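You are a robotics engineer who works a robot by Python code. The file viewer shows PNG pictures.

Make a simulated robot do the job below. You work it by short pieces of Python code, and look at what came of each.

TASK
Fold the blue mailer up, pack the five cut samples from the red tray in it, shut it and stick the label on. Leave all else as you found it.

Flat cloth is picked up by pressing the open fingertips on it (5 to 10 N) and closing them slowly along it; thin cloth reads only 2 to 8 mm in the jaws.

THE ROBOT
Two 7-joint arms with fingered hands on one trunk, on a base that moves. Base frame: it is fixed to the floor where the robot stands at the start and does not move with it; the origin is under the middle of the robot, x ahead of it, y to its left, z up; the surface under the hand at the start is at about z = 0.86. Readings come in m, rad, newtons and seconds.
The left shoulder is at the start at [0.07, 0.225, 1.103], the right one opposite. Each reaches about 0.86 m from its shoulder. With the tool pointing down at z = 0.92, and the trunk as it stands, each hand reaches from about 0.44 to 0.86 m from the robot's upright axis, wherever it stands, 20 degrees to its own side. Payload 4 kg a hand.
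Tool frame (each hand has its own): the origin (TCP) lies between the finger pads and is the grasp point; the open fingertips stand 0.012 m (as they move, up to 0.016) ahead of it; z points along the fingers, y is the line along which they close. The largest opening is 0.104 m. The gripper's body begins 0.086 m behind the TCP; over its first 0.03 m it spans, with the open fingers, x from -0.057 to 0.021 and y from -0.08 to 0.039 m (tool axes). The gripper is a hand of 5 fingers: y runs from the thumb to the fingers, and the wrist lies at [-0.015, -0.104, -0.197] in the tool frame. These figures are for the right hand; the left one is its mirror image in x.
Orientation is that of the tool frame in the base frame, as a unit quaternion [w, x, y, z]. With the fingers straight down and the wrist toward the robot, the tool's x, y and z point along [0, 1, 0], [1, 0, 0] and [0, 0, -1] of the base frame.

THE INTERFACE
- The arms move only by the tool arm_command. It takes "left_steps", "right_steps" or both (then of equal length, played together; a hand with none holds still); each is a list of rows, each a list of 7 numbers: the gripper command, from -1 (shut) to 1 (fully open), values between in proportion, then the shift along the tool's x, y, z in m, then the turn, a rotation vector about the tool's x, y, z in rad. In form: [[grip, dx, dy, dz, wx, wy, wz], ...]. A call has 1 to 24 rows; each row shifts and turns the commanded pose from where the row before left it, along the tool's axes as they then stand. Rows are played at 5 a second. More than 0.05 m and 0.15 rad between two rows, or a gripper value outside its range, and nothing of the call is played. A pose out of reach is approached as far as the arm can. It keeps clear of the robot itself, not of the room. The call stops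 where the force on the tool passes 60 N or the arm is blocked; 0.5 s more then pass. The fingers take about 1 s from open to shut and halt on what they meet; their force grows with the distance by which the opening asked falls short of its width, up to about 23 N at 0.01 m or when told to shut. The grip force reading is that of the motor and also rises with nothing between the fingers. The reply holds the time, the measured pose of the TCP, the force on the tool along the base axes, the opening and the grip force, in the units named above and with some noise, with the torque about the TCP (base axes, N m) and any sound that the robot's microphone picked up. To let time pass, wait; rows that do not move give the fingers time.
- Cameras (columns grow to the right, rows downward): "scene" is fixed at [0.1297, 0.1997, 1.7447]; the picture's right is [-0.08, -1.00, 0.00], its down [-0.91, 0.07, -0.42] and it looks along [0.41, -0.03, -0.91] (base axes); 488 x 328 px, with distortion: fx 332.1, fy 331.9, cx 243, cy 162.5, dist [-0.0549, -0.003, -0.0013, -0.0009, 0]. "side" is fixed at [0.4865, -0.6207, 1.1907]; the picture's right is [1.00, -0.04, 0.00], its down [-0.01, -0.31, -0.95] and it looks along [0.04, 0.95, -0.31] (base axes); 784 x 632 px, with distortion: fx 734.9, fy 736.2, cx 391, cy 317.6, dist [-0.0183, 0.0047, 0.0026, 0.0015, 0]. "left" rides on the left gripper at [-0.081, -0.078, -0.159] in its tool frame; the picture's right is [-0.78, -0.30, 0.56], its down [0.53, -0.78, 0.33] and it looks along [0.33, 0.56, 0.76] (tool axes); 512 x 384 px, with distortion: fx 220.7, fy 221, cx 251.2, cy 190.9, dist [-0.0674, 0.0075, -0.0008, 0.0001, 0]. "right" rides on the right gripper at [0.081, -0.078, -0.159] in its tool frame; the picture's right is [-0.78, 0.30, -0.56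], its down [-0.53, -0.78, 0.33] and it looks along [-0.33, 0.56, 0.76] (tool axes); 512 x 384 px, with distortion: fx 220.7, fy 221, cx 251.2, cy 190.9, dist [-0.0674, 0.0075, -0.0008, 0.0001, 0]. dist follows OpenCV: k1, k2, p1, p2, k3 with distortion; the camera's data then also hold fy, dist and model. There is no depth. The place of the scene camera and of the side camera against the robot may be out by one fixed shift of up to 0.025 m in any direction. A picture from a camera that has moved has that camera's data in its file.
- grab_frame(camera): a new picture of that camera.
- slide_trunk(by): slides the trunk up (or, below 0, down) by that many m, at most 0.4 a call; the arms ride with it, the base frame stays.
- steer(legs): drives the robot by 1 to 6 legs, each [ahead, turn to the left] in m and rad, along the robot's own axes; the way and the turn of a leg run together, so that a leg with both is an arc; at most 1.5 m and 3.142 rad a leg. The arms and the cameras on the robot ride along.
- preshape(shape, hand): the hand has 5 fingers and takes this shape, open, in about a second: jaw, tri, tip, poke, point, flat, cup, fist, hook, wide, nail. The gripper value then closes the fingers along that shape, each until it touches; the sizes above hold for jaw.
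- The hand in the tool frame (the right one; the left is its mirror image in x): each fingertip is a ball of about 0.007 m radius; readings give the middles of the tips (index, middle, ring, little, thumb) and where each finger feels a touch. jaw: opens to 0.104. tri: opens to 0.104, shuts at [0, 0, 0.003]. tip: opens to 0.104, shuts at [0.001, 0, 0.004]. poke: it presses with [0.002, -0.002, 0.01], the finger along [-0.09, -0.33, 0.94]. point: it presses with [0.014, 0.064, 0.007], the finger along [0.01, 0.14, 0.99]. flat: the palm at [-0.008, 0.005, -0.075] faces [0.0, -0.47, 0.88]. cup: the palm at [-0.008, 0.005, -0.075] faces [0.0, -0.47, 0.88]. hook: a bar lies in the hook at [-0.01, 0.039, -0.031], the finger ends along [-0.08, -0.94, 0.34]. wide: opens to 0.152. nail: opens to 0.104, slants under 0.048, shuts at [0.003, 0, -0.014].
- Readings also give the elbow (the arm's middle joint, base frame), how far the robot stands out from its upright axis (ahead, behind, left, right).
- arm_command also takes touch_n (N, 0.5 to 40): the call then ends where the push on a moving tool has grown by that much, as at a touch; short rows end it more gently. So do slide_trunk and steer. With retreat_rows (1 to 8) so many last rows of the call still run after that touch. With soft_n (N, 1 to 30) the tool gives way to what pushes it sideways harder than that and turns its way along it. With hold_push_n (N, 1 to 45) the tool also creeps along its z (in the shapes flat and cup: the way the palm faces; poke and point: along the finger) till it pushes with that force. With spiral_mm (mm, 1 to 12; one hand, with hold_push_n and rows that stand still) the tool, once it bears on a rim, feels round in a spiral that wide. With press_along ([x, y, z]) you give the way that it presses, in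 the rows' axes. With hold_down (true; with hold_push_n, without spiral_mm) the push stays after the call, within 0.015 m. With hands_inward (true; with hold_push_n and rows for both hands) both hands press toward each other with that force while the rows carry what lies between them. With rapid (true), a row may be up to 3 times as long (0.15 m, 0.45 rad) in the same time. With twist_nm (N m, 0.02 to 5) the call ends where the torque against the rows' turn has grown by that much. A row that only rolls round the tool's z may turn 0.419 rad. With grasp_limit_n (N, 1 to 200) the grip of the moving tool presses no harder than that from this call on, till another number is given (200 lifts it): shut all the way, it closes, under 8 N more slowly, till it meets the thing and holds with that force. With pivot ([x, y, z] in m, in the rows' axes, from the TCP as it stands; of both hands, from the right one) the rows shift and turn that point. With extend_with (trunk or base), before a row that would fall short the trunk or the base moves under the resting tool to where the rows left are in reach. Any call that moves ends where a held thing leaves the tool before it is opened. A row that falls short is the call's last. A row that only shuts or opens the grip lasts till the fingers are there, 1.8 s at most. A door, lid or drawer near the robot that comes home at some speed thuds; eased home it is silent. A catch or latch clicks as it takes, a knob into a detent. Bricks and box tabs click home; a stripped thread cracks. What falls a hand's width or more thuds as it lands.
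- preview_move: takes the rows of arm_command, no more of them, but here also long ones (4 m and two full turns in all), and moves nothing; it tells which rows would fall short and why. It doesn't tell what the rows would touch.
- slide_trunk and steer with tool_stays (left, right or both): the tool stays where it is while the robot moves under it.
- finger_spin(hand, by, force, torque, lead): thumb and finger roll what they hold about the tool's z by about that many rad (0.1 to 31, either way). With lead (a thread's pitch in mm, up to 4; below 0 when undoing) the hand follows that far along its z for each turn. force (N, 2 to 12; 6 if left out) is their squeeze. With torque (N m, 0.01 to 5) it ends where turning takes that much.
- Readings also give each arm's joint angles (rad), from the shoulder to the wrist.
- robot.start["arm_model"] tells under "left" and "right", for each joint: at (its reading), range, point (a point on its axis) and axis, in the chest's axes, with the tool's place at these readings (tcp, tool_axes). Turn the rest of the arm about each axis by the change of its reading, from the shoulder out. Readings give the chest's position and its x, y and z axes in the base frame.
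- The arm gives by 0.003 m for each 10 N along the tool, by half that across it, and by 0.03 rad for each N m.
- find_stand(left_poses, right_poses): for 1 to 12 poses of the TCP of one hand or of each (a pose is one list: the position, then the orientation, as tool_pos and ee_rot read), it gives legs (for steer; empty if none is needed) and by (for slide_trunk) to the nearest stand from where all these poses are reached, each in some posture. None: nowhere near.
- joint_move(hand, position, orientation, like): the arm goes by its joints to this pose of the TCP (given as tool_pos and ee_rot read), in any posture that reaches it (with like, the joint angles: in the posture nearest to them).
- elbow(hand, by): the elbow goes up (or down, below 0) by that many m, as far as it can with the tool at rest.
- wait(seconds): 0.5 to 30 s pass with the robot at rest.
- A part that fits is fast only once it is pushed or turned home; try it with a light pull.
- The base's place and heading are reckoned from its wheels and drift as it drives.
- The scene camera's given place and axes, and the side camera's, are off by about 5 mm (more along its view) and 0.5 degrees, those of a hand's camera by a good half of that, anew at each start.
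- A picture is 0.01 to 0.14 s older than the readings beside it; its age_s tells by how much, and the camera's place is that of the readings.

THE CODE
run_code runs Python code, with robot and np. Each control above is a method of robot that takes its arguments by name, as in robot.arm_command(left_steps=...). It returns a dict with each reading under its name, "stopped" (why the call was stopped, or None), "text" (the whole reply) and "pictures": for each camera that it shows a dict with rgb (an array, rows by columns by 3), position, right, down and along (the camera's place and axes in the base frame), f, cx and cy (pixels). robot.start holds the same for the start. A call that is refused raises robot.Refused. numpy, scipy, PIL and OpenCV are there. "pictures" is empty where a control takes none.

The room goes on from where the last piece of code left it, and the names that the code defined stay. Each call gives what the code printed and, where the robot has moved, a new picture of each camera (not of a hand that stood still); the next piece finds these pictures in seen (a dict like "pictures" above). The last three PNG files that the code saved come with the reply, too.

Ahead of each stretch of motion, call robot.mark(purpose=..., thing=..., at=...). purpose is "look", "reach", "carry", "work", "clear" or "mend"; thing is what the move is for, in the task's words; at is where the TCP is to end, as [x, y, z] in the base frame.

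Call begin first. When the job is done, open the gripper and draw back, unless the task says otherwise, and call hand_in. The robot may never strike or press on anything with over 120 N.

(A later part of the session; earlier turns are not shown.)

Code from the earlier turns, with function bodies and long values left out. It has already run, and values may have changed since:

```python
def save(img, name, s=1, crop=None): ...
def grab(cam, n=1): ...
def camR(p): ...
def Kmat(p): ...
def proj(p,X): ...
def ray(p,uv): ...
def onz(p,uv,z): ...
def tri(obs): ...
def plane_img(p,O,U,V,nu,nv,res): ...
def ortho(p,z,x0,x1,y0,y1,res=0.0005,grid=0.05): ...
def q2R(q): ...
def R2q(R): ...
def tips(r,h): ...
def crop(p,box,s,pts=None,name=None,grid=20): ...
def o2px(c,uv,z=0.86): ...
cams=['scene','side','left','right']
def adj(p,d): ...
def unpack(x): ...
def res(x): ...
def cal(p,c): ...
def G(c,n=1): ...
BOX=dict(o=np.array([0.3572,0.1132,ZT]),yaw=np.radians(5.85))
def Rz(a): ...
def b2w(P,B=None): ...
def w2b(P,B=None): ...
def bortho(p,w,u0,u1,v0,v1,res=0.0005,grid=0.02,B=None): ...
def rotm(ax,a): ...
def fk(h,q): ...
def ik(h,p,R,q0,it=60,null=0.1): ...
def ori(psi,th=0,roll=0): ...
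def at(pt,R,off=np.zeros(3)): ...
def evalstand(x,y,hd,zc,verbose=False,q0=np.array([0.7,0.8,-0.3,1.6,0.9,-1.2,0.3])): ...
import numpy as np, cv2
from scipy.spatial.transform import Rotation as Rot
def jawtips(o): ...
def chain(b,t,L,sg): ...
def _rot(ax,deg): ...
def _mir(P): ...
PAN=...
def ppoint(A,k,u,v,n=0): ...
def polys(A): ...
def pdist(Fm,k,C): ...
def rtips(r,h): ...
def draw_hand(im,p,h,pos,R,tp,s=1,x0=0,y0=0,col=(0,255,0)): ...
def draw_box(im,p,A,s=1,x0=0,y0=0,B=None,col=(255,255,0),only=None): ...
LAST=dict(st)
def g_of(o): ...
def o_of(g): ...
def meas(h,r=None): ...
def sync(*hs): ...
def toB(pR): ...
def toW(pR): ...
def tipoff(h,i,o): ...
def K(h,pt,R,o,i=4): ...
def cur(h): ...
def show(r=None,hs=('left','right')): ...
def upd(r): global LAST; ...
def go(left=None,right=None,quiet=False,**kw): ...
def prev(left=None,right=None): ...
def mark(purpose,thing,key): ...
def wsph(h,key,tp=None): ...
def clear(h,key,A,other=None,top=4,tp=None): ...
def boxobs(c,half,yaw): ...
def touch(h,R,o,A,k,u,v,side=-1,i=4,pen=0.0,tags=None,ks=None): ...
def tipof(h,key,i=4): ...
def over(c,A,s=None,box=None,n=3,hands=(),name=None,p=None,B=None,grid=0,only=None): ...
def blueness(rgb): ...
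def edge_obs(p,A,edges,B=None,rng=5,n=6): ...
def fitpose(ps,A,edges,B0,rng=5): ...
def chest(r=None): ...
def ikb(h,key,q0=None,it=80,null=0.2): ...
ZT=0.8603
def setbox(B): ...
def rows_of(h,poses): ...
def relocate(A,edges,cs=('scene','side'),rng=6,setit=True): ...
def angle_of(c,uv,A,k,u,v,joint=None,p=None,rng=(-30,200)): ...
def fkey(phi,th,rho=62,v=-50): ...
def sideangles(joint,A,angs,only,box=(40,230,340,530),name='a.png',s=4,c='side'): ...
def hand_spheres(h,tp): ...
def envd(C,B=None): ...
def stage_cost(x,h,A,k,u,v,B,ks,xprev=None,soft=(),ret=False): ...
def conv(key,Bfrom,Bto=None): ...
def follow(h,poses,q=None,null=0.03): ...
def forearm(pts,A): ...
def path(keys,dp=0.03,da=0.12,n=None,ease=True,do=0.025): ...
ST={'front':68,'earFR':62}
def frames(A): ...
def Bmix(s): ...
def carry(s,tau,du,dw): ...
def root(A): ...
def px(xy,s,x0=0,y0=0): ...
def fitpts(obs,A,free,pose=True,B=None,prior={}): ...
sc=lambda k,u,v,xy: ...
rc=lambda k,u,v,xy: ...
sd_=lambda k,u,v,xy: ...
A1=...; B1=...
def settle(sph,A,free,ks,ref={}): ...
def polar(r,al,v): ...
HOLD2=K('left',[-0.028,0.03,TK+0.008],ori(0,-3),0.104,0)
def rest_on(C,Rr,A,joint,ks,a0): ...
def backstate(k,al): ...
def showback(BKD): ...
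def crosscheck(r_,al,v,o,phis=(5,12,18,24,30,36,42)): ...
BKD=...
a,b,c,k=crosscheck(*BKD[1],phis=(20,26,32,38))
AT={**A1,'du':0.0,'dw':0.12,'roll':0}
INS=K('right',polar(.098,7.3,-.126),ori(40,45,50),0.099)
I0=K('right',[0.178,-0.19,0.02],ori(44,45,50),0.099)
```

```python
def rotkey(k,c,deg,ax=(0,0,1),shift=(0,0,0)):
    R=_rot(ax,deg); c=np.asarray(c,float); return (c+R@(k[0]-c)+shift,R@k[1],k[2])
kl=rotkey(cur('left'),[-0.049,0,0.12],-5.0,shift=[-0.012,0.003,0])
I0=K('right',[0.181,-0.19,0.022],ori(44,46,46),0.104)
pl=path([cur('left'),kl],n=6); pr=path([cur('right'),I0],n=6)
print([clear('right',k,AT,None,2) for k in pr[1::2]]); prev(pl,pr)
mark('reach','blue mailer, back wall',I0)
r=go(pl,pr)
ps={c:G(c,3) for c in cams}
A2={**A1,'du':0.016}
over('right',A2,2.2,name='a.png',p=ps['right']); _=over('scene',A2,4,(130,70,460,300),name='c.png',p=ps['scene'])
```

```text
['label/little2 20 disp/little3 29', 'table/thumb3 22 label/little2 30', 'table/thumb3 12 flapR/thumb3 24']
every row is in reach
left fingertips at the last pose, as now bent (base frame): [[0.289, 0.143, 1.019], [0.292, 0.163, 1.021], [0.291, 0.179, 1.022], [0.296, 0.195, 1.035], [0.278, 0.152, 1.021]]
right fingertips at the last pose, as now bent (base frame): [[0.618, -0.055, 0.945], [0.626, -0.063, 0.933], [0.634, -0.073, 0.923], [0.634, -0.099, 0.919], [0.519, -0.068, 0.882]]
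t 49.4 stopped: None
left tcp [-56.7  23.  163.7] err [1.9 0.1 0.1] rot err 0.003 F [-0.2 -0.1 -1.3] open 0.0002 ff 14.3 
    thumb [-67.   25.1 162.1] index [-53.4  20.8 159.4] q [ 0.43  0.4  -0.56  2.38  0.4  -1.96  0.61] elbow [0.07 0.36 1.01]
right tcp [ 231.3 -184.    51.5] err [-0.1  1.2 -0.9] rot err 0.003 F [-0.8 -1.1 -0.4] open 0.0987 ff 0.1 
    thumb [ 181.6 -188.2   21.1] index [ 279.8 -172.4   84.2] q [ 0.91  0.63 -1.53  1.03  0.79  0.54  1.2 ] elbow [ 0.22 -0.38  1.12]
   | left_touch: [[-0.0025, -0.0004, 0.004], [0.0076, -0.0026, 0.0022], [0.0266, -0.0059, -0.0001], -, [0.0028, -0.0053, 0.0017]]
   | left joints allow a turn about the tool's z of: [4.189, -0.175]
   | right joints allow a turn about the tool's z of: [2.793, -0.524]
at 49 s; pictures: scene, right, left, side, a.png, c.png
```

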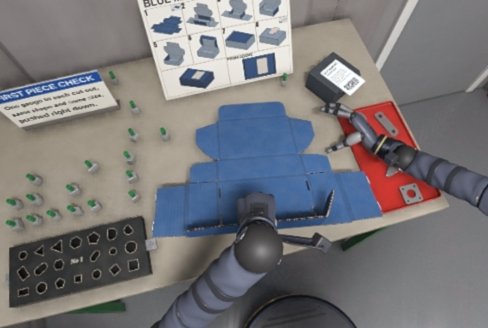

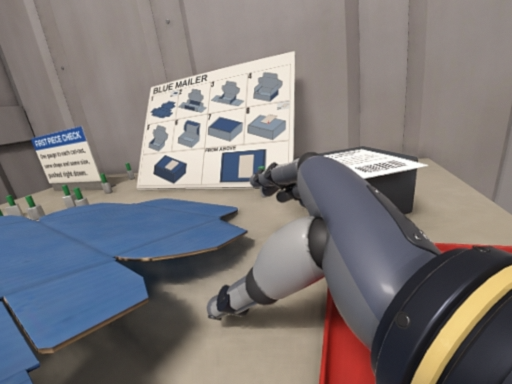

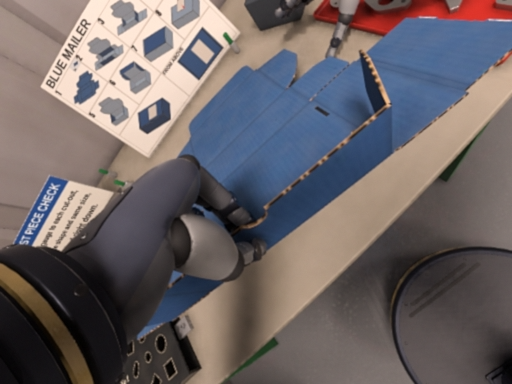

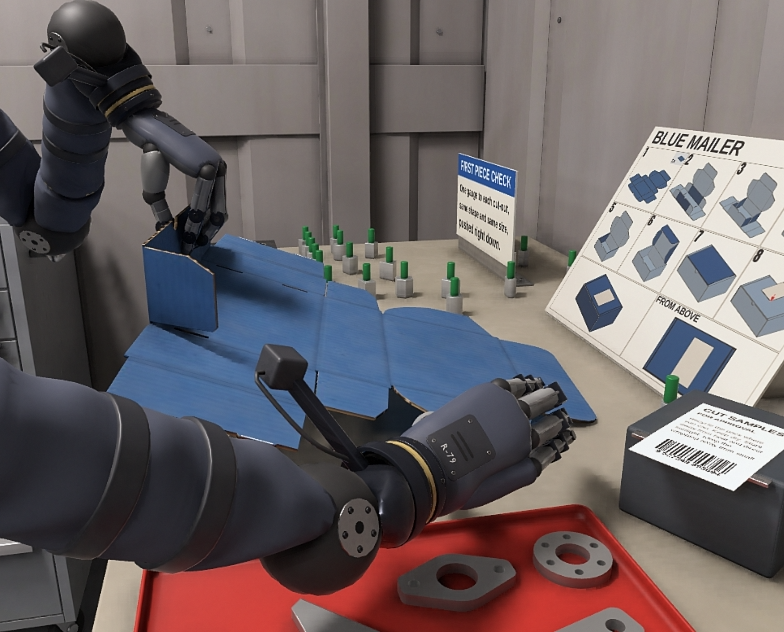

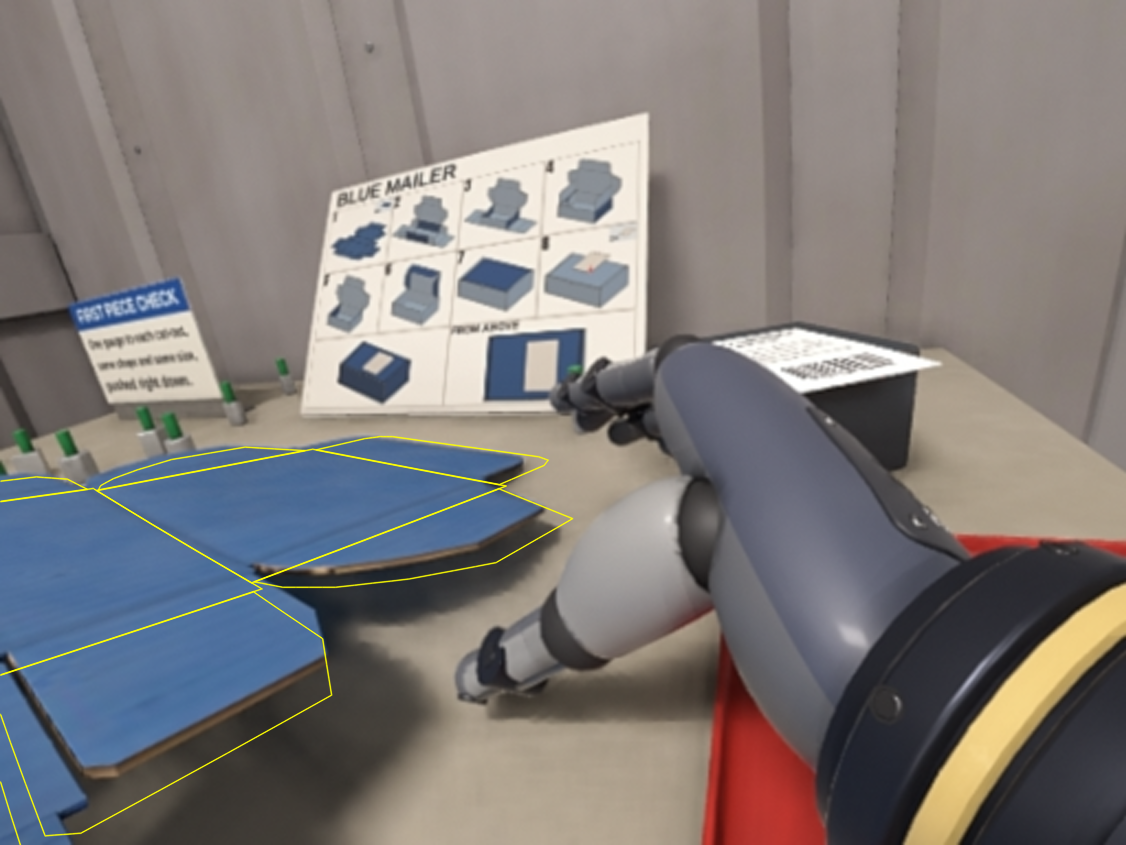

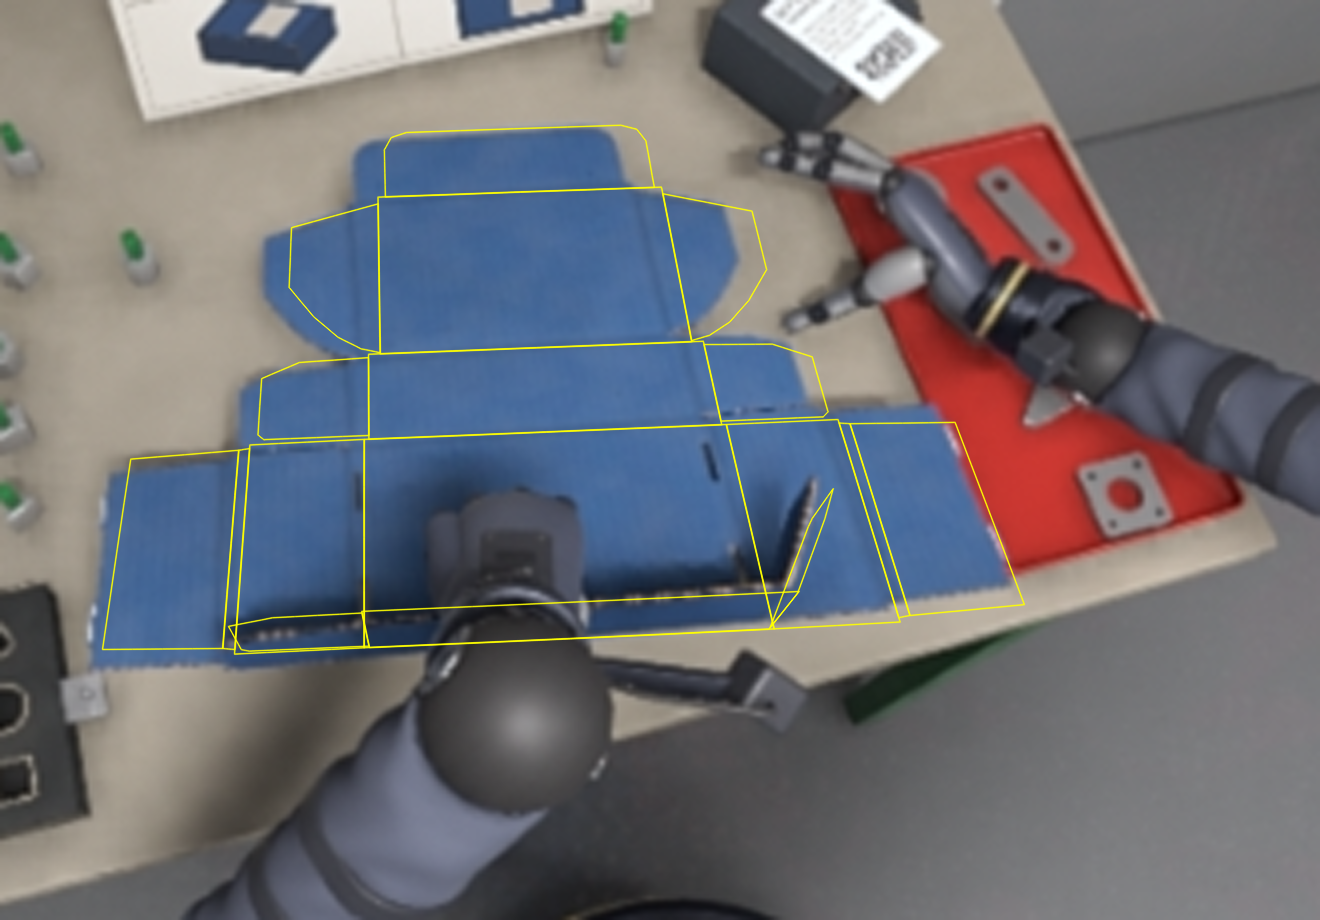

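```python
obs=[sc('inL',70,268.5,(109,473)),sc('inL',-70,268.5,(90,667)),sc('inR',70,-268.5,(936,406)),sc('inR',-70,-268.5,(1013,583)),sc('flapL',271,171,(264,241)),sc('flapR',271,-171,(724,205)),sc('flapR',213,-171,(738,258)),
 sc('earBL',132,187,(240,391)),sc('earBR',132,-187,(790,347)),
 rc('lid',150,-107,(255,568)),rc('flapR',271,-171,(541,510)),rc('flapR',213,-171,(479,547)),rc('earBR',132,-187,(323,660)),rc('earBR',79,-115,(10,657)),rc('outR',77,-192,(84,801))]
A2,B2=fitpts(obs,{**A1,'du':0.016},['tau','dw','roll','back','lid'],prior=dict(back=(2,1),lid=(3,1),dw=(0.12,0.002)))
setbox(B2)
print(ppoint(A2,'lid',150,-107),ppoint(A2,'flapR',175,-128),ppoint(A2,'tuck',366,0),ppoint(A2,'front',-77,0))
for vv in (-118,-195,-268): 
    W=b2w([-0.072,vv/1e3,0]); print(vv,'inside table edge by',round(((W[0]-0.246)*0.986+(W[1]-0.102)*0.166)*1e3))
print('left end',b2w([-0.07,0.272,0]),b2w([0.07,0.272,0]),'latch',onz(ps['scene'],[px((105,690),4,130,70)],ZT+0.015))
over('right',A2,2.2,name='a.png',p=ps['right']); _=over('scene',A2,4,(130,70,460,300),name='c.png',p=ps['scene'])
```

```text
{'tau': 19.0, 'dw': 0.1196, 'roll': 0.4, 'back': 2.7, 'lid': 3.1} o [0.3471 0.1366 0.8603] yaw 0.30 res [ 0.9  0.6  0.2 -0.3 -1.   0.3 -1.2  0.2  0.3 -0.7 -0.2  0.   0.5  1.1  0.2 -0.3 -0.4  0.2 -2.9  1.   3.2 -0.2 -1.2  0.5  3.4 -0.9 -0.8 -0.4  0.2 -0.   0.7  0.1 -0.2]
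[ 0.1544 -0.107   0.0496] [ 0.1787 -0.128   0.0438] [ 0.3655 -0.0002  0.0033] [-0.061  0.     0.121]
-118 inside table edge by 15
-195 inside table edge by 3
-268 inside table edge by -9
left end [0.2756 0.4082 0.8603] [0.4156 0.4089 0.8603] latch [[0.298  0.4221 0.8753]]
at 49 s; pictures: a.png, c.png
```

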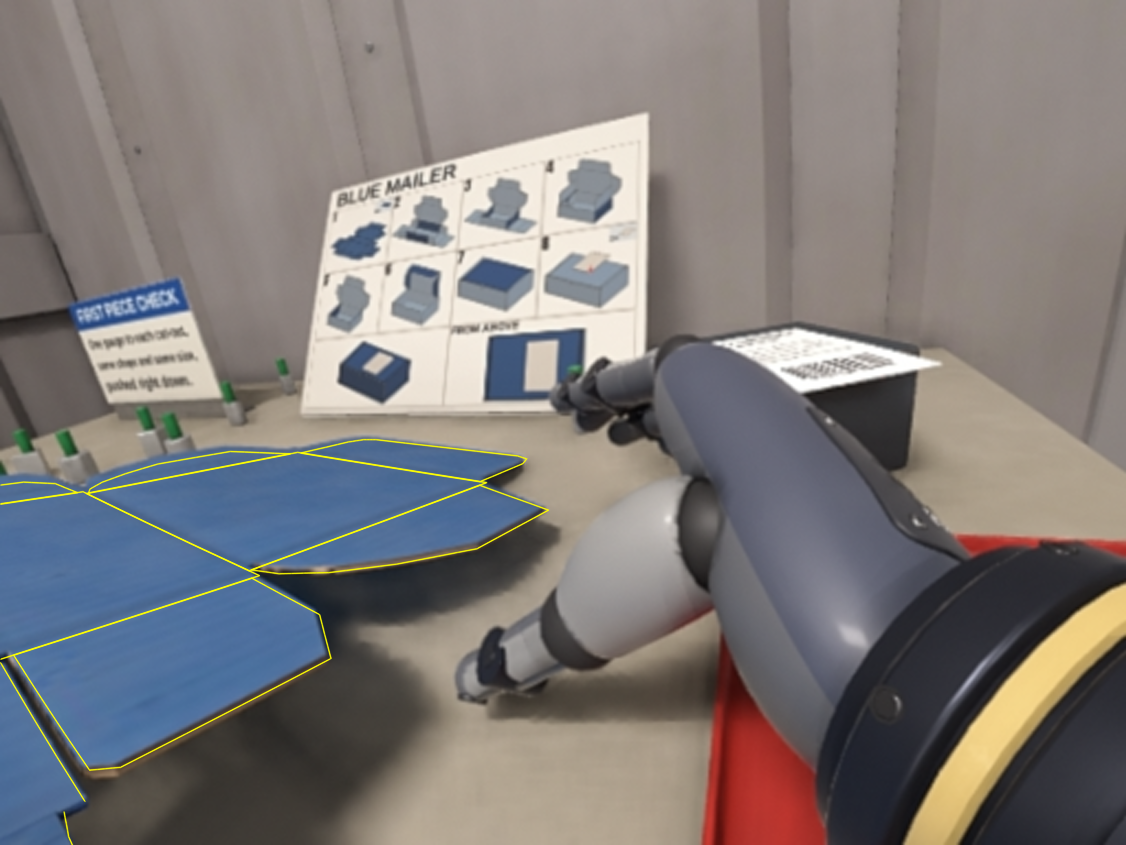

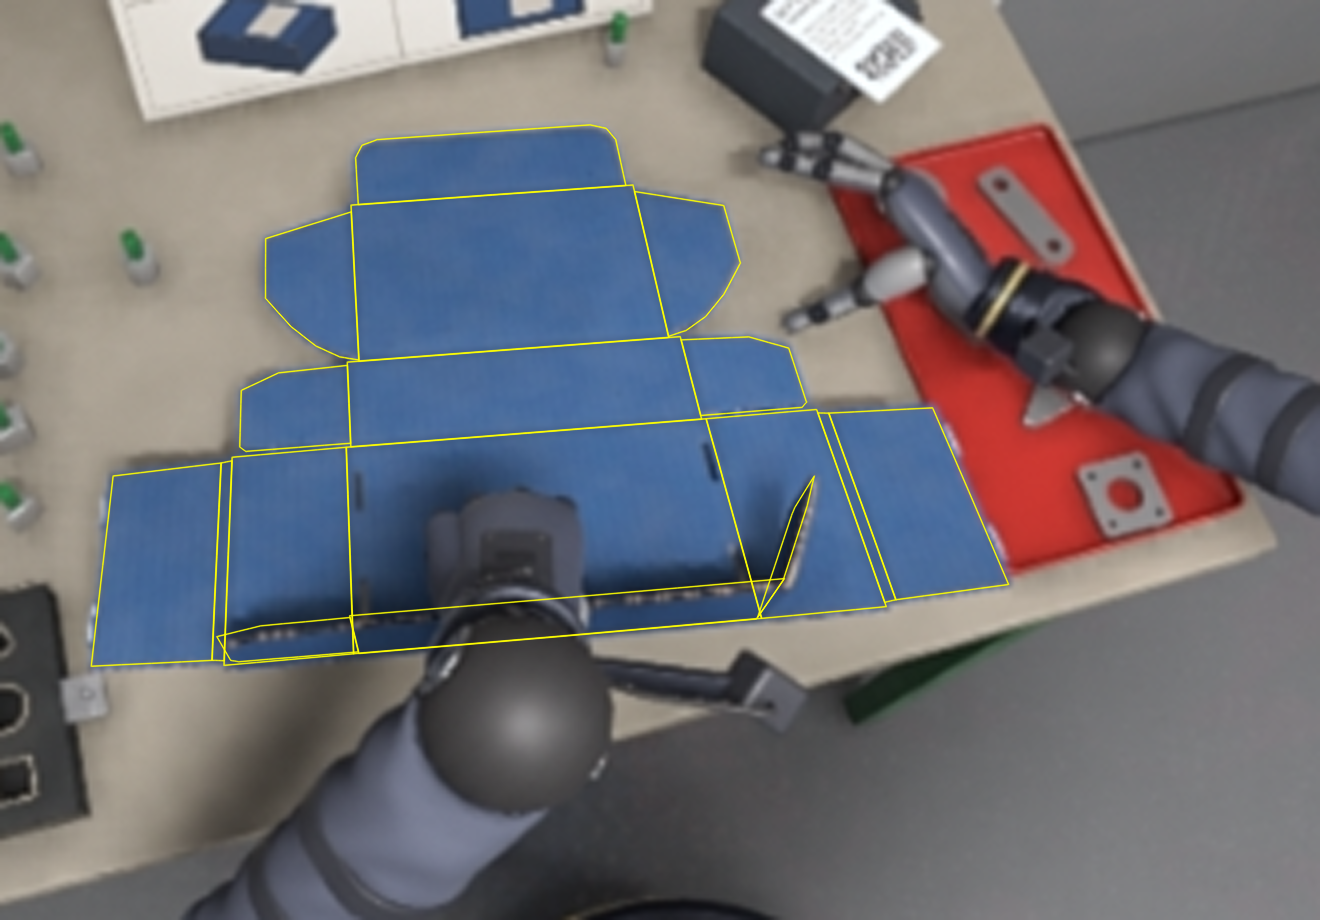

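```python
BF=dict(o=b2w([-0.007,0,0]),yaw=BOX['yaw']); setbox(BF)
A2={**A2,'du':0.023}
crease=np.array([-0.054,0,0.121])
TIP=polar(.099,7.3,-.126)
INS=K('right',TIP,ori(44,46,46),0.104)
k0=cur('left')
def low(s): 
    k=rotkey(k0,crease,-15*s,(0,1,0)); k=rotkey(k,crease,-1.5*s); return (k[0]+np.array([-0.023*(1-(1-s)**2),0,-0.1195*s]),k[1],0.0)
for dw in (0.12,0.08,0.04,0.0):
    tau=np.degrees(np.arcsin(min((dw-0.028)/0.25,dw/0.44))); A={**ST,'tau':tau,'dw':dw,'du':0.02*(dw/0.12)**2}
    (q,e,pts),=follow('right',[INS]); print(dw,round(tau),clear('right',INS,A,None,6),forearm(pts,A))
print(clear('right',INS,A2,None,6))
pr=path([cur('right'),INS],0.016); pl=path([k0]+[low(s) for s in (0.25,0.5,0.75,1)],0.014,0.06)
print(len(pr),len(pl),pl[-1][0])
mark('reach','blue mailer, back wall',INS)
r=go(right=pr,quiet=True)
mark('carry','blue mailer, set the front edge down',pl[-1])
r=go(left=pl+[pl[-1]]*2); show()
A3={**ST,'front':80,'tau':-5,'back':1}
over('right',A3,2.2,name='a.png'); _=over('scene',A3,4,(130,70,460,300),name='c.png')
```

```text
0.12 16 inR/wrist 1 table/thumb3 4 flapR/thumb2 7 flapR/thumb3 15 earBR/thumb1 15 tray/wrist 16 (np.float64(0.00644154334277558), 'inR')
0.08 10 flapR/thumb2 -5 flapR/thumb3 -3 table/thumb3 4 inR/wrist 10 tray/wrist 16 earBR/thumb2 19 (np.float64(0.014626836341955878), 'inR')
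0.04 3 flapR/thumb2 -10 flapR/thumb3 -9 table/thumb3 4 tray/wrist 16 lid/thumb3 17 earBR/thumb2 21 (np.float64(0.02143529964170158), 'obst')
0.0 -6 flapR/thumb2 -9 flapR/thumb3 -9 table/thumb3 4 lid/middle3 16 tray/wrist 16 tuck/middle3 19 (np.float64(0.02143529964170158), 'obst')
inR/wrist 1 flapR/thumb2 3 table/thumb3 4 flapR/thumb3 7 earBR/thumb1 14 tray/wrist 16
7 10 [-0.0864  0.017   0.043 ]
t 54.0 stopped: None
left tcp [-85.2  16.7  41.3] err [ 1.3 -0.3 -1.7] rot err 0.006 F [ 0.9 -0.1  2.7] open 0.0002 ff 15.3 
    thumb [-96.9  16.2  37.1] index [-84.4   5.5  37.7] q [-0.07  0.62 -0.71  2.37 -0.13 -1.24  0.72] elbow [-0.09  0.41  1.01]
   | left_mean force: [-0.23, 0.92, 2.52]
   | left_touch: [[-0.0121, -0.0018, 0.0045], -, -, -, [-0.002, -0.0073, 0.0019]]
   | right_mean force: [-0.21, -0.58, -1.07]
   | right_touch: [-, -, [-0.0279, 0.0543, 0.0033], -, [0.0065, -0.0492, -0.0221]]
   | left joints allow a turn about the tool's z of: [5.236, -1.396]
t 54.0 stopped: None
left tcp [-85.2  16.7  41.3] err [ 1.3 -0.3 -1.7] rot err 0.006 F [ 0.9 -0.1  2.7] open 0.0002 ff 15.3 
    thumb [-96.9  16.2  37.1] index [-84.4   5.5  37.7] q [-0.07  0.62 -0.71  2.37 -0.13 -1.24  0.72] elbow [-0.09  0.41  1.01]
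right tcp [ 224.4 -120.2   44.3] err [-1.1  1.  -0.1] rot err 0.005 F [-0.2  0.  -0.6] open 0.0938 ff 0.1 
    thumb [ 175.7 -124.6   16. ] index [ 273.1 -108.5   76.8] q [ 0.91  0.46 -1.53  0.96  0.82  0.48  1.13] elbow [ 0.24 -0.33  1.1 ]
   | left_mean force: [-0.23, 0.92, 2.52]
   | left_touch: [[-0.0121, -0.0018, 0.0045], -, -, -, [-0.002, -0.0073, 0.0019]]
   | right_mean force: [-0.21, -0.58, -1.07]
   | right_touch: [-, -, [-0.0279, 0.0543, 0.0033], -, [0.0065, -0.0492, -0.0221]]
   | left joints allow a turn about the tool's z of: [5.236, -1.396]
at 55 s; pictures: scene, right, left, side, a.png, c.png
```

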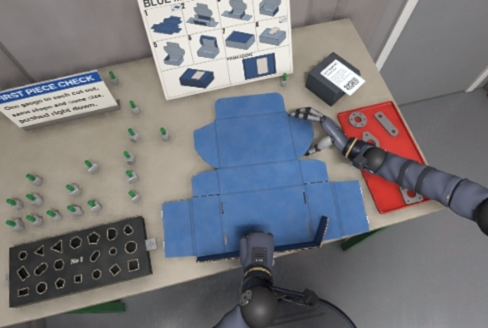

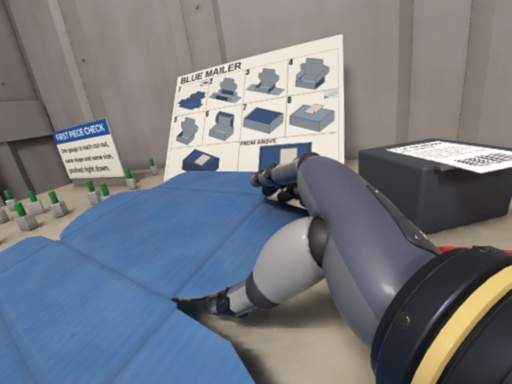

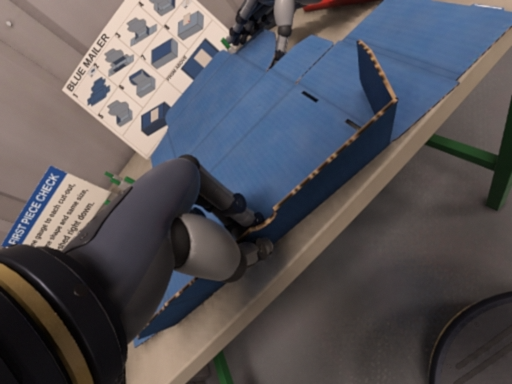

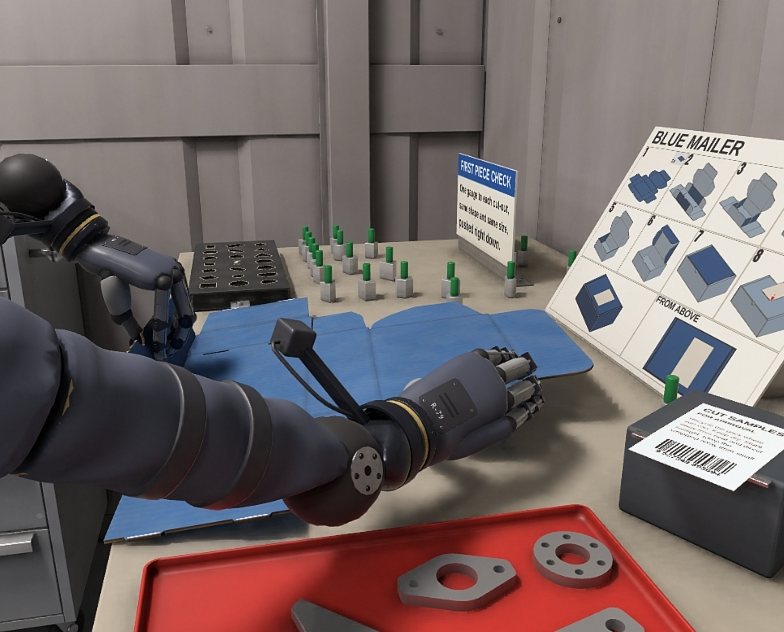

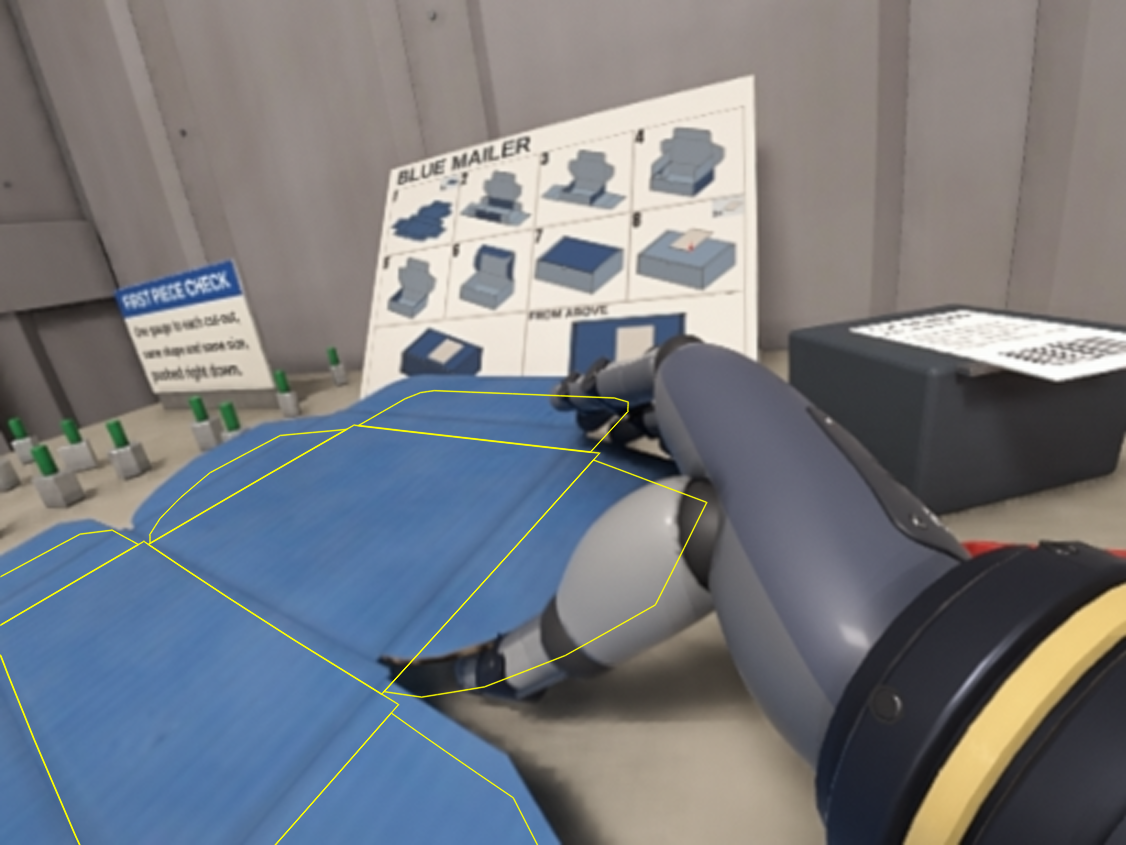

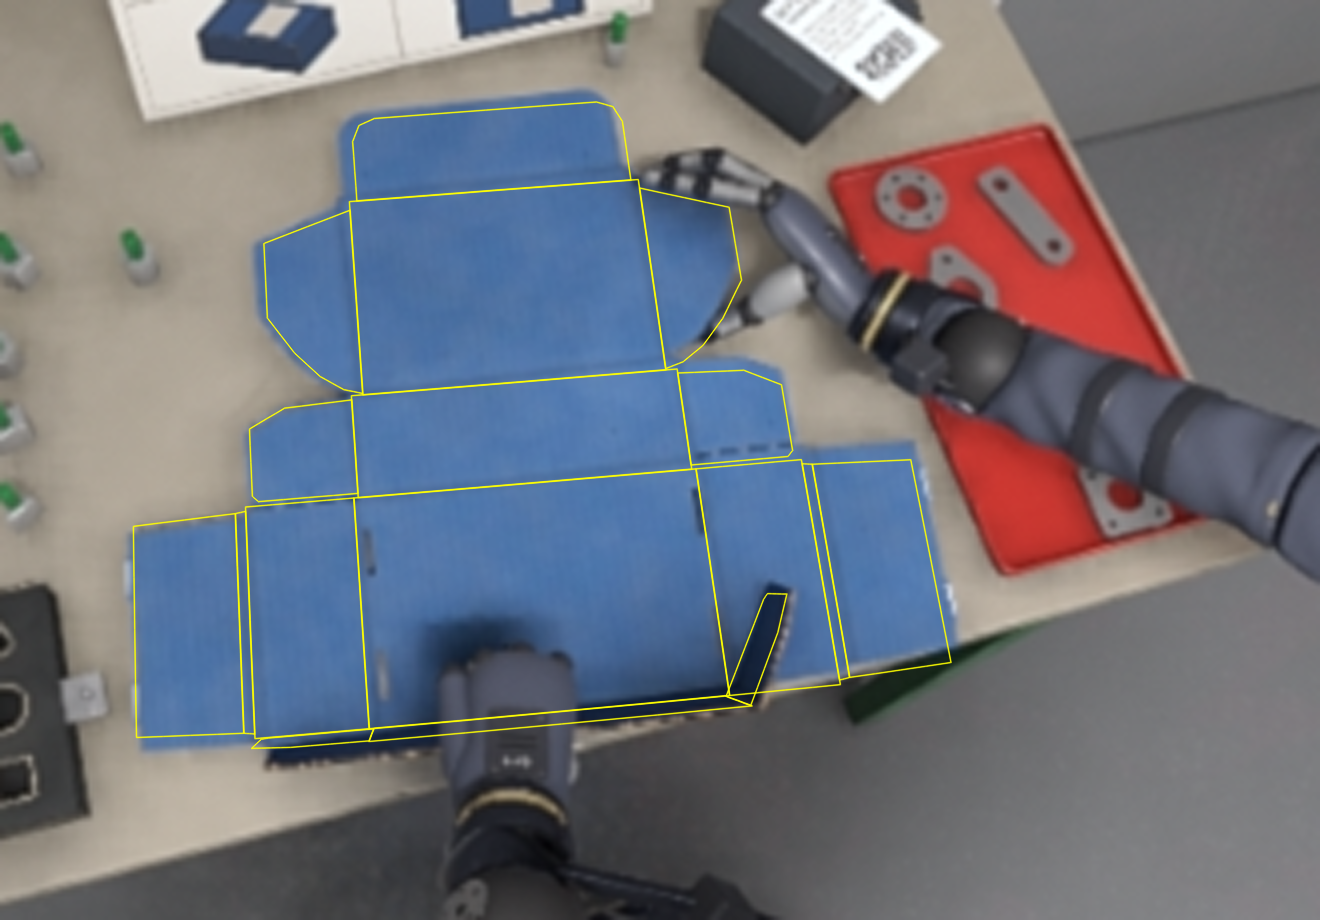

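```python
ps={c:G(c,3) for c in cams}
obs=[sc('inL',70,268.5,(130,527)),sc('inL',-70,268.5,(140,749)),sc('inR',70,-268.5,(914,441)),sc('inR',-70,-268.5,(956,641)),sc('flapL',271,171,(254,241)),
 sc('earBL',132,187,(245,428)),sc('earBR',132,-187,(780,366)),sc('base',77,-118,(693,458)),
 rc('lid',150,-107,(381,659)),rc('earBR',132,-187,(506,752)),rc('lid',150,107,(133,527)),(ps['side'],'inR',-70,-268.5,np.array([105,540.5])),(ps['side'],'inL',70,268.5,np.array([307,298])),(ps['side'],'lid',150,107,np.array([369,328])),(ps['side'],'tuck',361,-96,np.array([591,367])),(ps['side'],'flapL',271,171,np.array([457,306]))]
A3,B3=fitpts(obs,{**ST,'front':78,'tau':-7,'back':1,'dw':0.002,'flapR':3},['tau','dw','roll','back','lid'],prior=dict(back=(0,3),lid=(0,3)))
setbox(B3)
print(ppoint(A3,'flapR',271,-171),ppoint(A3,'inR',70,-268),ppoint(A3,'base',77,0),ppoint(A3,'base',-28,30))
print(clear('right',toB(meas('right'))+(0.094,),A3,None,6,tp=rtips(LAST,'right')))
print(tipof('right',cur('right')))
for o in [(44,46,46),(32,48,40),(20,49,38),(10,48,40),(2,46,44),(-2,45,52)]:
    k=K('right',[0.176,-0.128,0.014],ori(*o),0.104); print(o,np.round(tipof('right',k,0)*1e3),np.round(tipof('right',k,2)*1e3),clear('right',k,A3,None,7))
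```

```text
{'tau': -14.7, 'dw': -0.0078, 'roll': -1.3, 'back': -11.9, 'lid': 2.0} o [0.3442 0.1371 0.8603] yaw 2.32 res [-1.2  1.5  0.9 -0.8 -0.1 -0.9 -1.8  0.9 -1.1  0.9 -1.2  0.7 -0.3  0.2  0.5 -1.  -8.2 -7.6 22.8 34.4 -1.3  0.5  2.5 -1.1  1.7  1.3  0.1  0.   0.1  0.4  0.3 -2.2 -4.
  0.7]
[ 0.2641 -0.1716  0.0537] [ 0.0636 -0.2679  0.037 ] [0.072  0.     0.0327] [-0.0294  0.03    0.0053]
flapR/ring3 -3 flapR/ring2 1 table/thumb3 6 lid/middle3 15 tray/wrist 16 earBR/thumb2 17
[ 0.1665 -0.1325  0.014 ]
(44, 46, 46) [ 275. -111.   77.] [ 291. -131.   54.] flapR/thumb2 -4 table/thumb3 4 flapR/middle3 5 lid/middle3 9 tuck/middle3 13 tray/wrist 16 lid/middle2 26
(32, 48, 40) [ 271. -129.   85.] [ 284. -154.   65.] flapR/thumb2 -3 inR/wrist -1 flapR/thumb3 4 table/thumb3 4 tray/wrist 21 earBR/thumb2 22 lid/thumb3 26
(20, 49, 38) [ 266. -148.   87.] [ 275. -175.   69.] flapR/thumb2 -2 inR/wrist 2 flapR/thumb3 3 table/thumb3 4 earBR/thumb1 14 topR/flange 17 outR/flange 21
(10, 48, 40) [ 263. -165.   85.] [ 267. -192.   65.] flapR/thumb2 -1 inR/flange -0 flapR/thumb3 3 table/thumb3 4 topR/flange 7 earBR/flange 8 outR/flange 8
(2, 46, 44) [ 261. -179.   79.] [ 260. -206.   57.] inR/flange -0 flapR/thumb2 -0 topR/flange 1 outR/flange 2 earBR/flange 3 flapR/thumb3 4 table/thumb3 4
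(-2, 45, 52) [ 258. -192.   70.] [ 256. -215.   45.] inR/flange -10 topR/flange -7 outR/flange -5 earBR/flange -3 flapR/thumb2 3 table/thumb3 5 flapR/thumb3 6
at 58 s; pictures: none, as the robot has not moved
```

```python
obs[9]=rc('earBR',145,-162,(506,752))
A3,B3=fitpts(obs,{**ST,'front':78,'tau':-7,'back':1,'dw':0.002,'flapR':3},['tau','dw','roll','back','lid','outR','outL'],prior=dict(back=(0,1),lid=(0,1),dw=(0.002,0.001),outR=(0,1),outL=(0,1)))
setbox(B3)
print(ppoint(A3,'flapR',271,-171),ppoint(A3,'inR',70,-268),ppoint(A3,'base',77,0),ppoint(A3,'base',-28,30))
print(clear('right',toB(meas('right'))+(0.094,),A3,None,6,tp=rtips(LAST,'right')))
print(tipof('right',cur('right')),w2b(tips(LAST,'right')))
over('right',A3,2.2,name='a.png',p=ps['right'],hands=['right']); over('side',A3,1.6,name='b.png',p=ps['side']);_=over('scene',A3,4,(130,70,460,300),name='c.png',p=ps['scene'])
```

```text
{'tau': -7.6, 'dw': 0.0022, 'roll': 0.6, 'back': -0.4, 'lid': -0.2, 'outR': 0.3, 'outL': 0.7} o [0.3415 0.1342 0.8603] yaw 2.20 res [-0.3  1.4  0.3 -0.4 -1.   0.4 -0.6  1.1 -0.5 -0.  -0.3  0.6 -0.3  1.2  0.7  0.  -1.5  0.4  3.3 -1.3 -0.8  1.  -0.5  0.   0.9  0.1  0.1  0.7  1.2  0.4  0.  -6.3 -0.4
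 -0.2  0.2  0.3  0.7]
[ 0.2681 -0.1709  0.049 ] [ 0.069  -0.268   0.0209] [0.0757 0.     0.0238] [-0.0285  0.03    0.0103]
flapR/ring3 -2 flapR/thumb2 -1 table/thumb3 6 lid/middle3 14 earBR/thumb2 15 earBR/thumb3 15
[ 0.1696 -0.1294  0.014 ] [[ 0.268  -0.1151  0.0768]
 [ 0.2758 -0.1232  0.0638]
 [ 0.2831 -0.1336  0.0543]
 [ 0.2837 -0.1593  0.0509]
 [ 0.1701 -0.128   0.016 ]]
at 58 s; pictures: a.png, b.png, c.png
```

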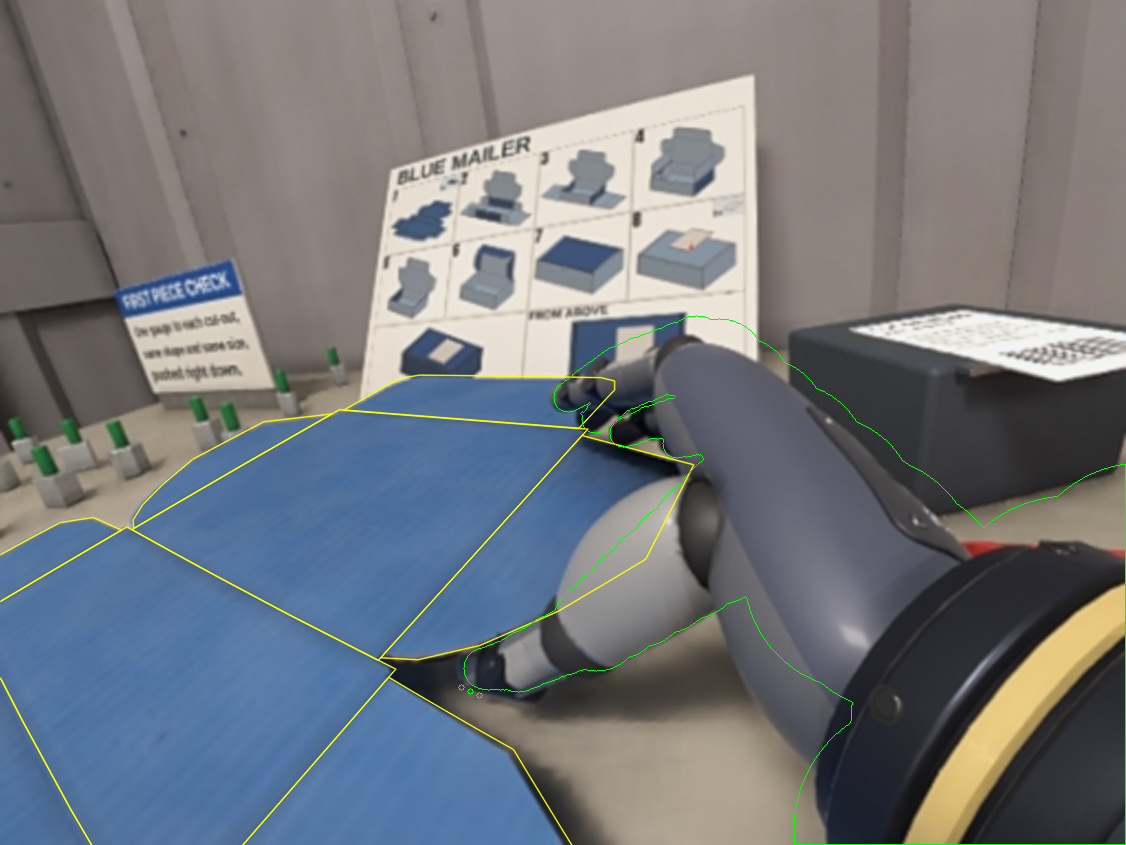

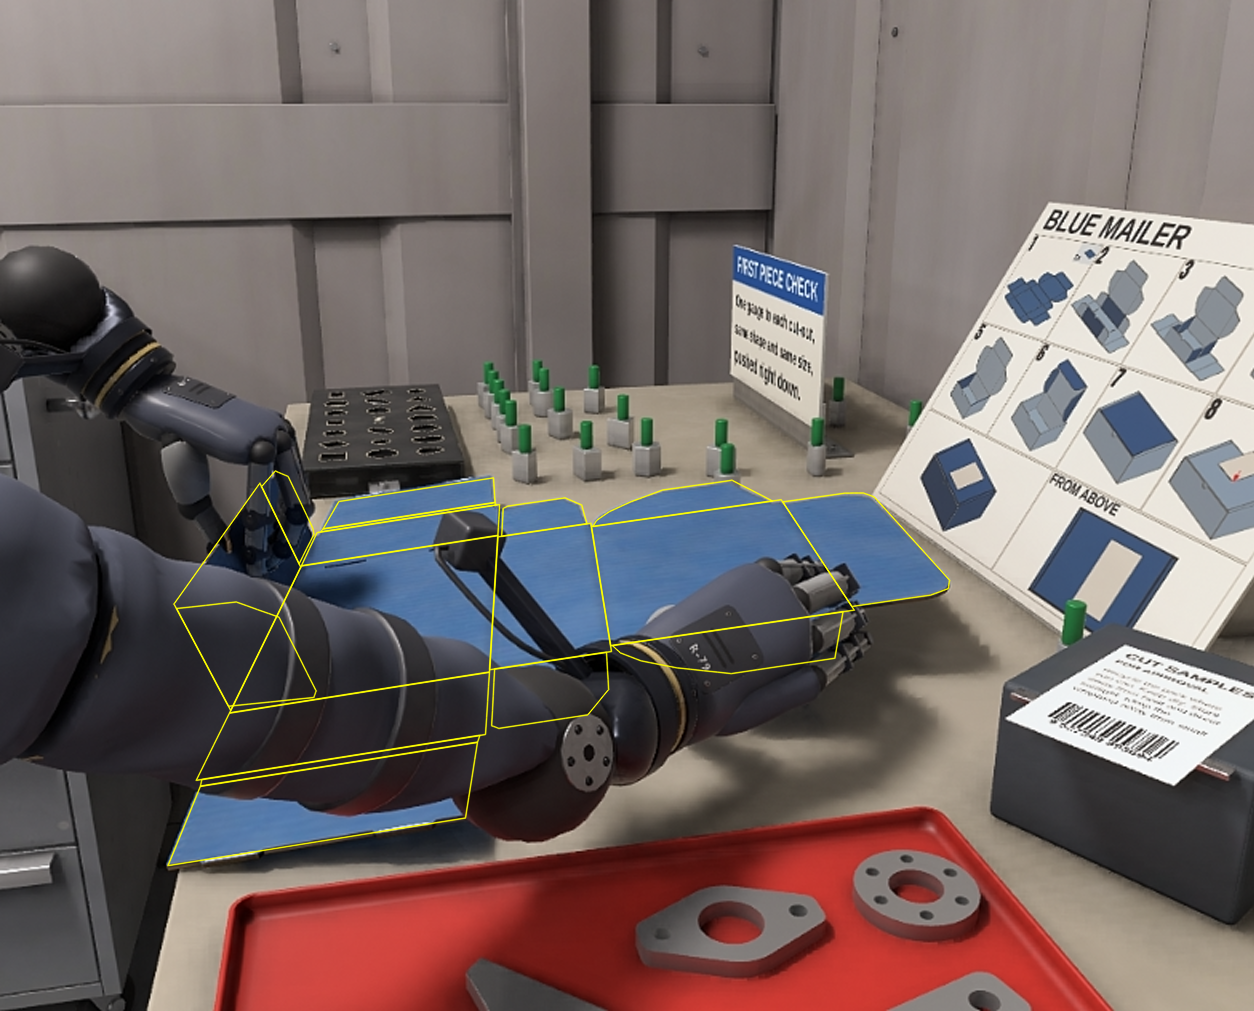

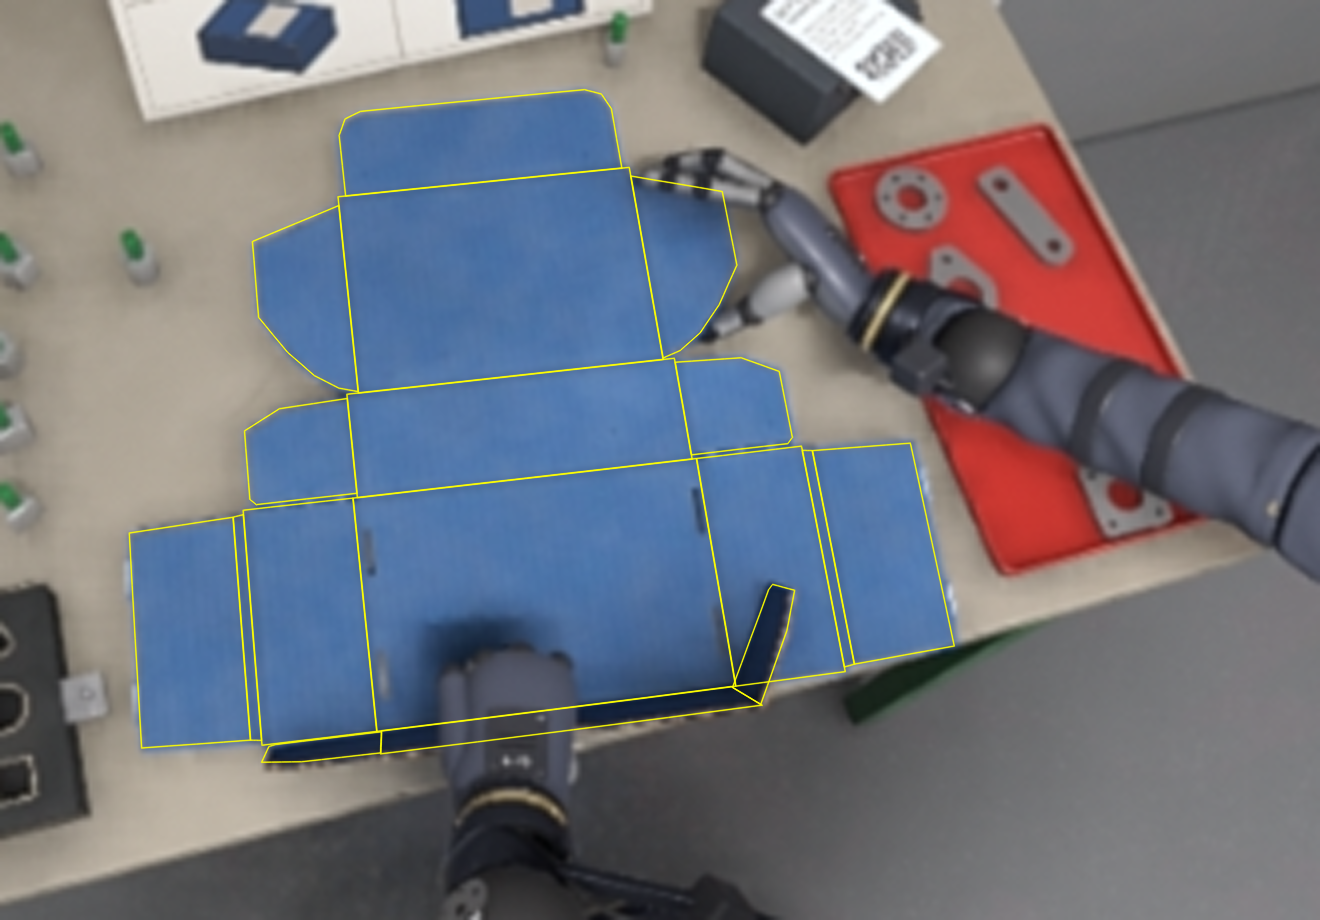

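```python
ks=[cur('right')]+[K('right',t,ori(*o),0.104) for t,o in [([.171,-.1295,.014],(32,48,42)),([.174,-.129,.0135],(18,48,42)),([.177,-.128,.013],(6,47,46)),([.178,-.128,.013],(0,45,52))]]
pr=path(ks,0.02,0.1)
for k,(q,e,pts) in zip(pr,follow('right',pr)): print(clear('right',k,A3,None,5),np.round(q,1),forearm(pts,A3))
prev(right=pr)
mark('reach','blue mailer, back wall',pr[-1])
r=go(right=pr+[pr[-1]]*2)
over('right',A3,2.2,name='a.png'); _=over('scene',A3,4,(130,70,460,300),name='c.png')
```

```text
flapR/thumb2 -2 flapR/thumb3 -2 table/thumb3 4 tray/wrist 17 earBR/thumb2 18 [ 0.9  0.5 -1.4  1.   0.9  0.4  1. ] (np.float64(0.022092045445923504), 'obst')
flapR/thumb2 -2 flapR/thumb3 -2 table/thumb3 4 earBR/thumb2 16 inR/wrist 17 [ 0.7  0.5 -1.2  1.1  0.9  0.3  0.8] (np.float64(0.021714305528191723), 'inR')
flapR/thumb2 -2 flapR/thumb3 -1 table/thumb3 4 inR/wrist 13 earBR/thumb2 15 [ 0.6  0.4 -1.   1.2  1.   0.2  0.5] (np.float64(0.018074045327447073), 'inR')
flapR/thumb2 -2 flapR/thumb3 -1 table/thumb3 4 inR/wrist 12 earBR/thumb2 14 [ 0.5  0.4 -0.8  1.2  1.   0.1  0.3] (np.float64(0.01676877470435418), 'inR')
flapR/thumb2 -2 flapR/thumb3 -1 table/thumb3 3 inR/wrist 12 earBR/thumb2 13 [ 0.3  0.2 -0.5  1.3  1.   0.   0.1] (np.float64(0.017367189542387952), 'inR')
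flapR/thumb2 -2 flapR/thumb3 -2 table/thumb3 4 earBR/thumb2 12 inR/flange 12 [ 0.3  0.1 -0.3  1.3  0.9 -0.  -0.1] (np.float64(0.018158479914233895), 'inR')
flapR/thumb2 -2 flapR/thumb3 -2 table/thumb3 4 inR/flange 11 earBR/thumb2 11 [ 0.2 -0.1 -0.2  1.3  0.9 -0.  -0.1] (np.float64(0.017822755046189444), 'inR')
flapR/thumb2 -2 flapR/thumb3 -1 table/thumb3 3 inR/flange 8 earBR/thumb2 10 [ 0.2 -0.2 -0.1  1.3  0.8 -0.  -0.2] (np.float64(0.016312931827053886), 'inR')
flapR/thumb2 -1 flapR/thumb3 -1 table/thumb3 4 inR/flange 4 topR/flange 5 [ 0.2 -0.2 -0.   1.3  0.8 -0.  -0.2] (np.float64(0.013381313728017472), 'inR')
flapR/thumb2 -1 flapR/thumb3 -0 inR/flange 1 topR/flange 3 table/thumb3 4 [ 0.2 -0.2  0.   1.3  0.8  0.  -0.1] (np.float64(0.01160444719930398), 'inR')
every row is in reach
right fingertips at the last pose, as now bent (base frame): [[0.61, -0.045, 0.929], [0.611, -0.055, 0.916], [0.61, -0.068, 0.905], [0.594, -0.086, 0.899], [0.526, 0.01, 0.876]]
t 63.0 stopped: None
right tcp [ 218.5 -162.2   40.4] err [ 0.2 -0.2  0.8] rot err 0.003 F [-0.4  0.1  0.1] open 0.0935 ff 0.1 
    thumb [ 180.3 -130.7   15.7] index [ 262.5 -190.2   69.5] q [ 0.29  0.17 -0.57  1.31  1.86  0.44 -0.61] elbow [ 0.1  -0.25  0.98]
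   | left_mean force: [0.61, 0.52, 1.43]
   | left_touch: [[-0.0095, 0.0, 0.0051], [0.0091, -0.0047, 0.002], [0.0246, -0.0096, 0.0], -, [-0.0034, -0.0055, 0.0014]]
   | right_mean force: [-0.38, -0.36, -1.04]
   | right_touch: [-, -, -, -, [0.0065, -0.0541, -0.0099]]
   | right joints allow a turn about the tool's z of: [1.222, -4.014]
at 64 s; pictures: scene, right, side, a.png, c.png
```

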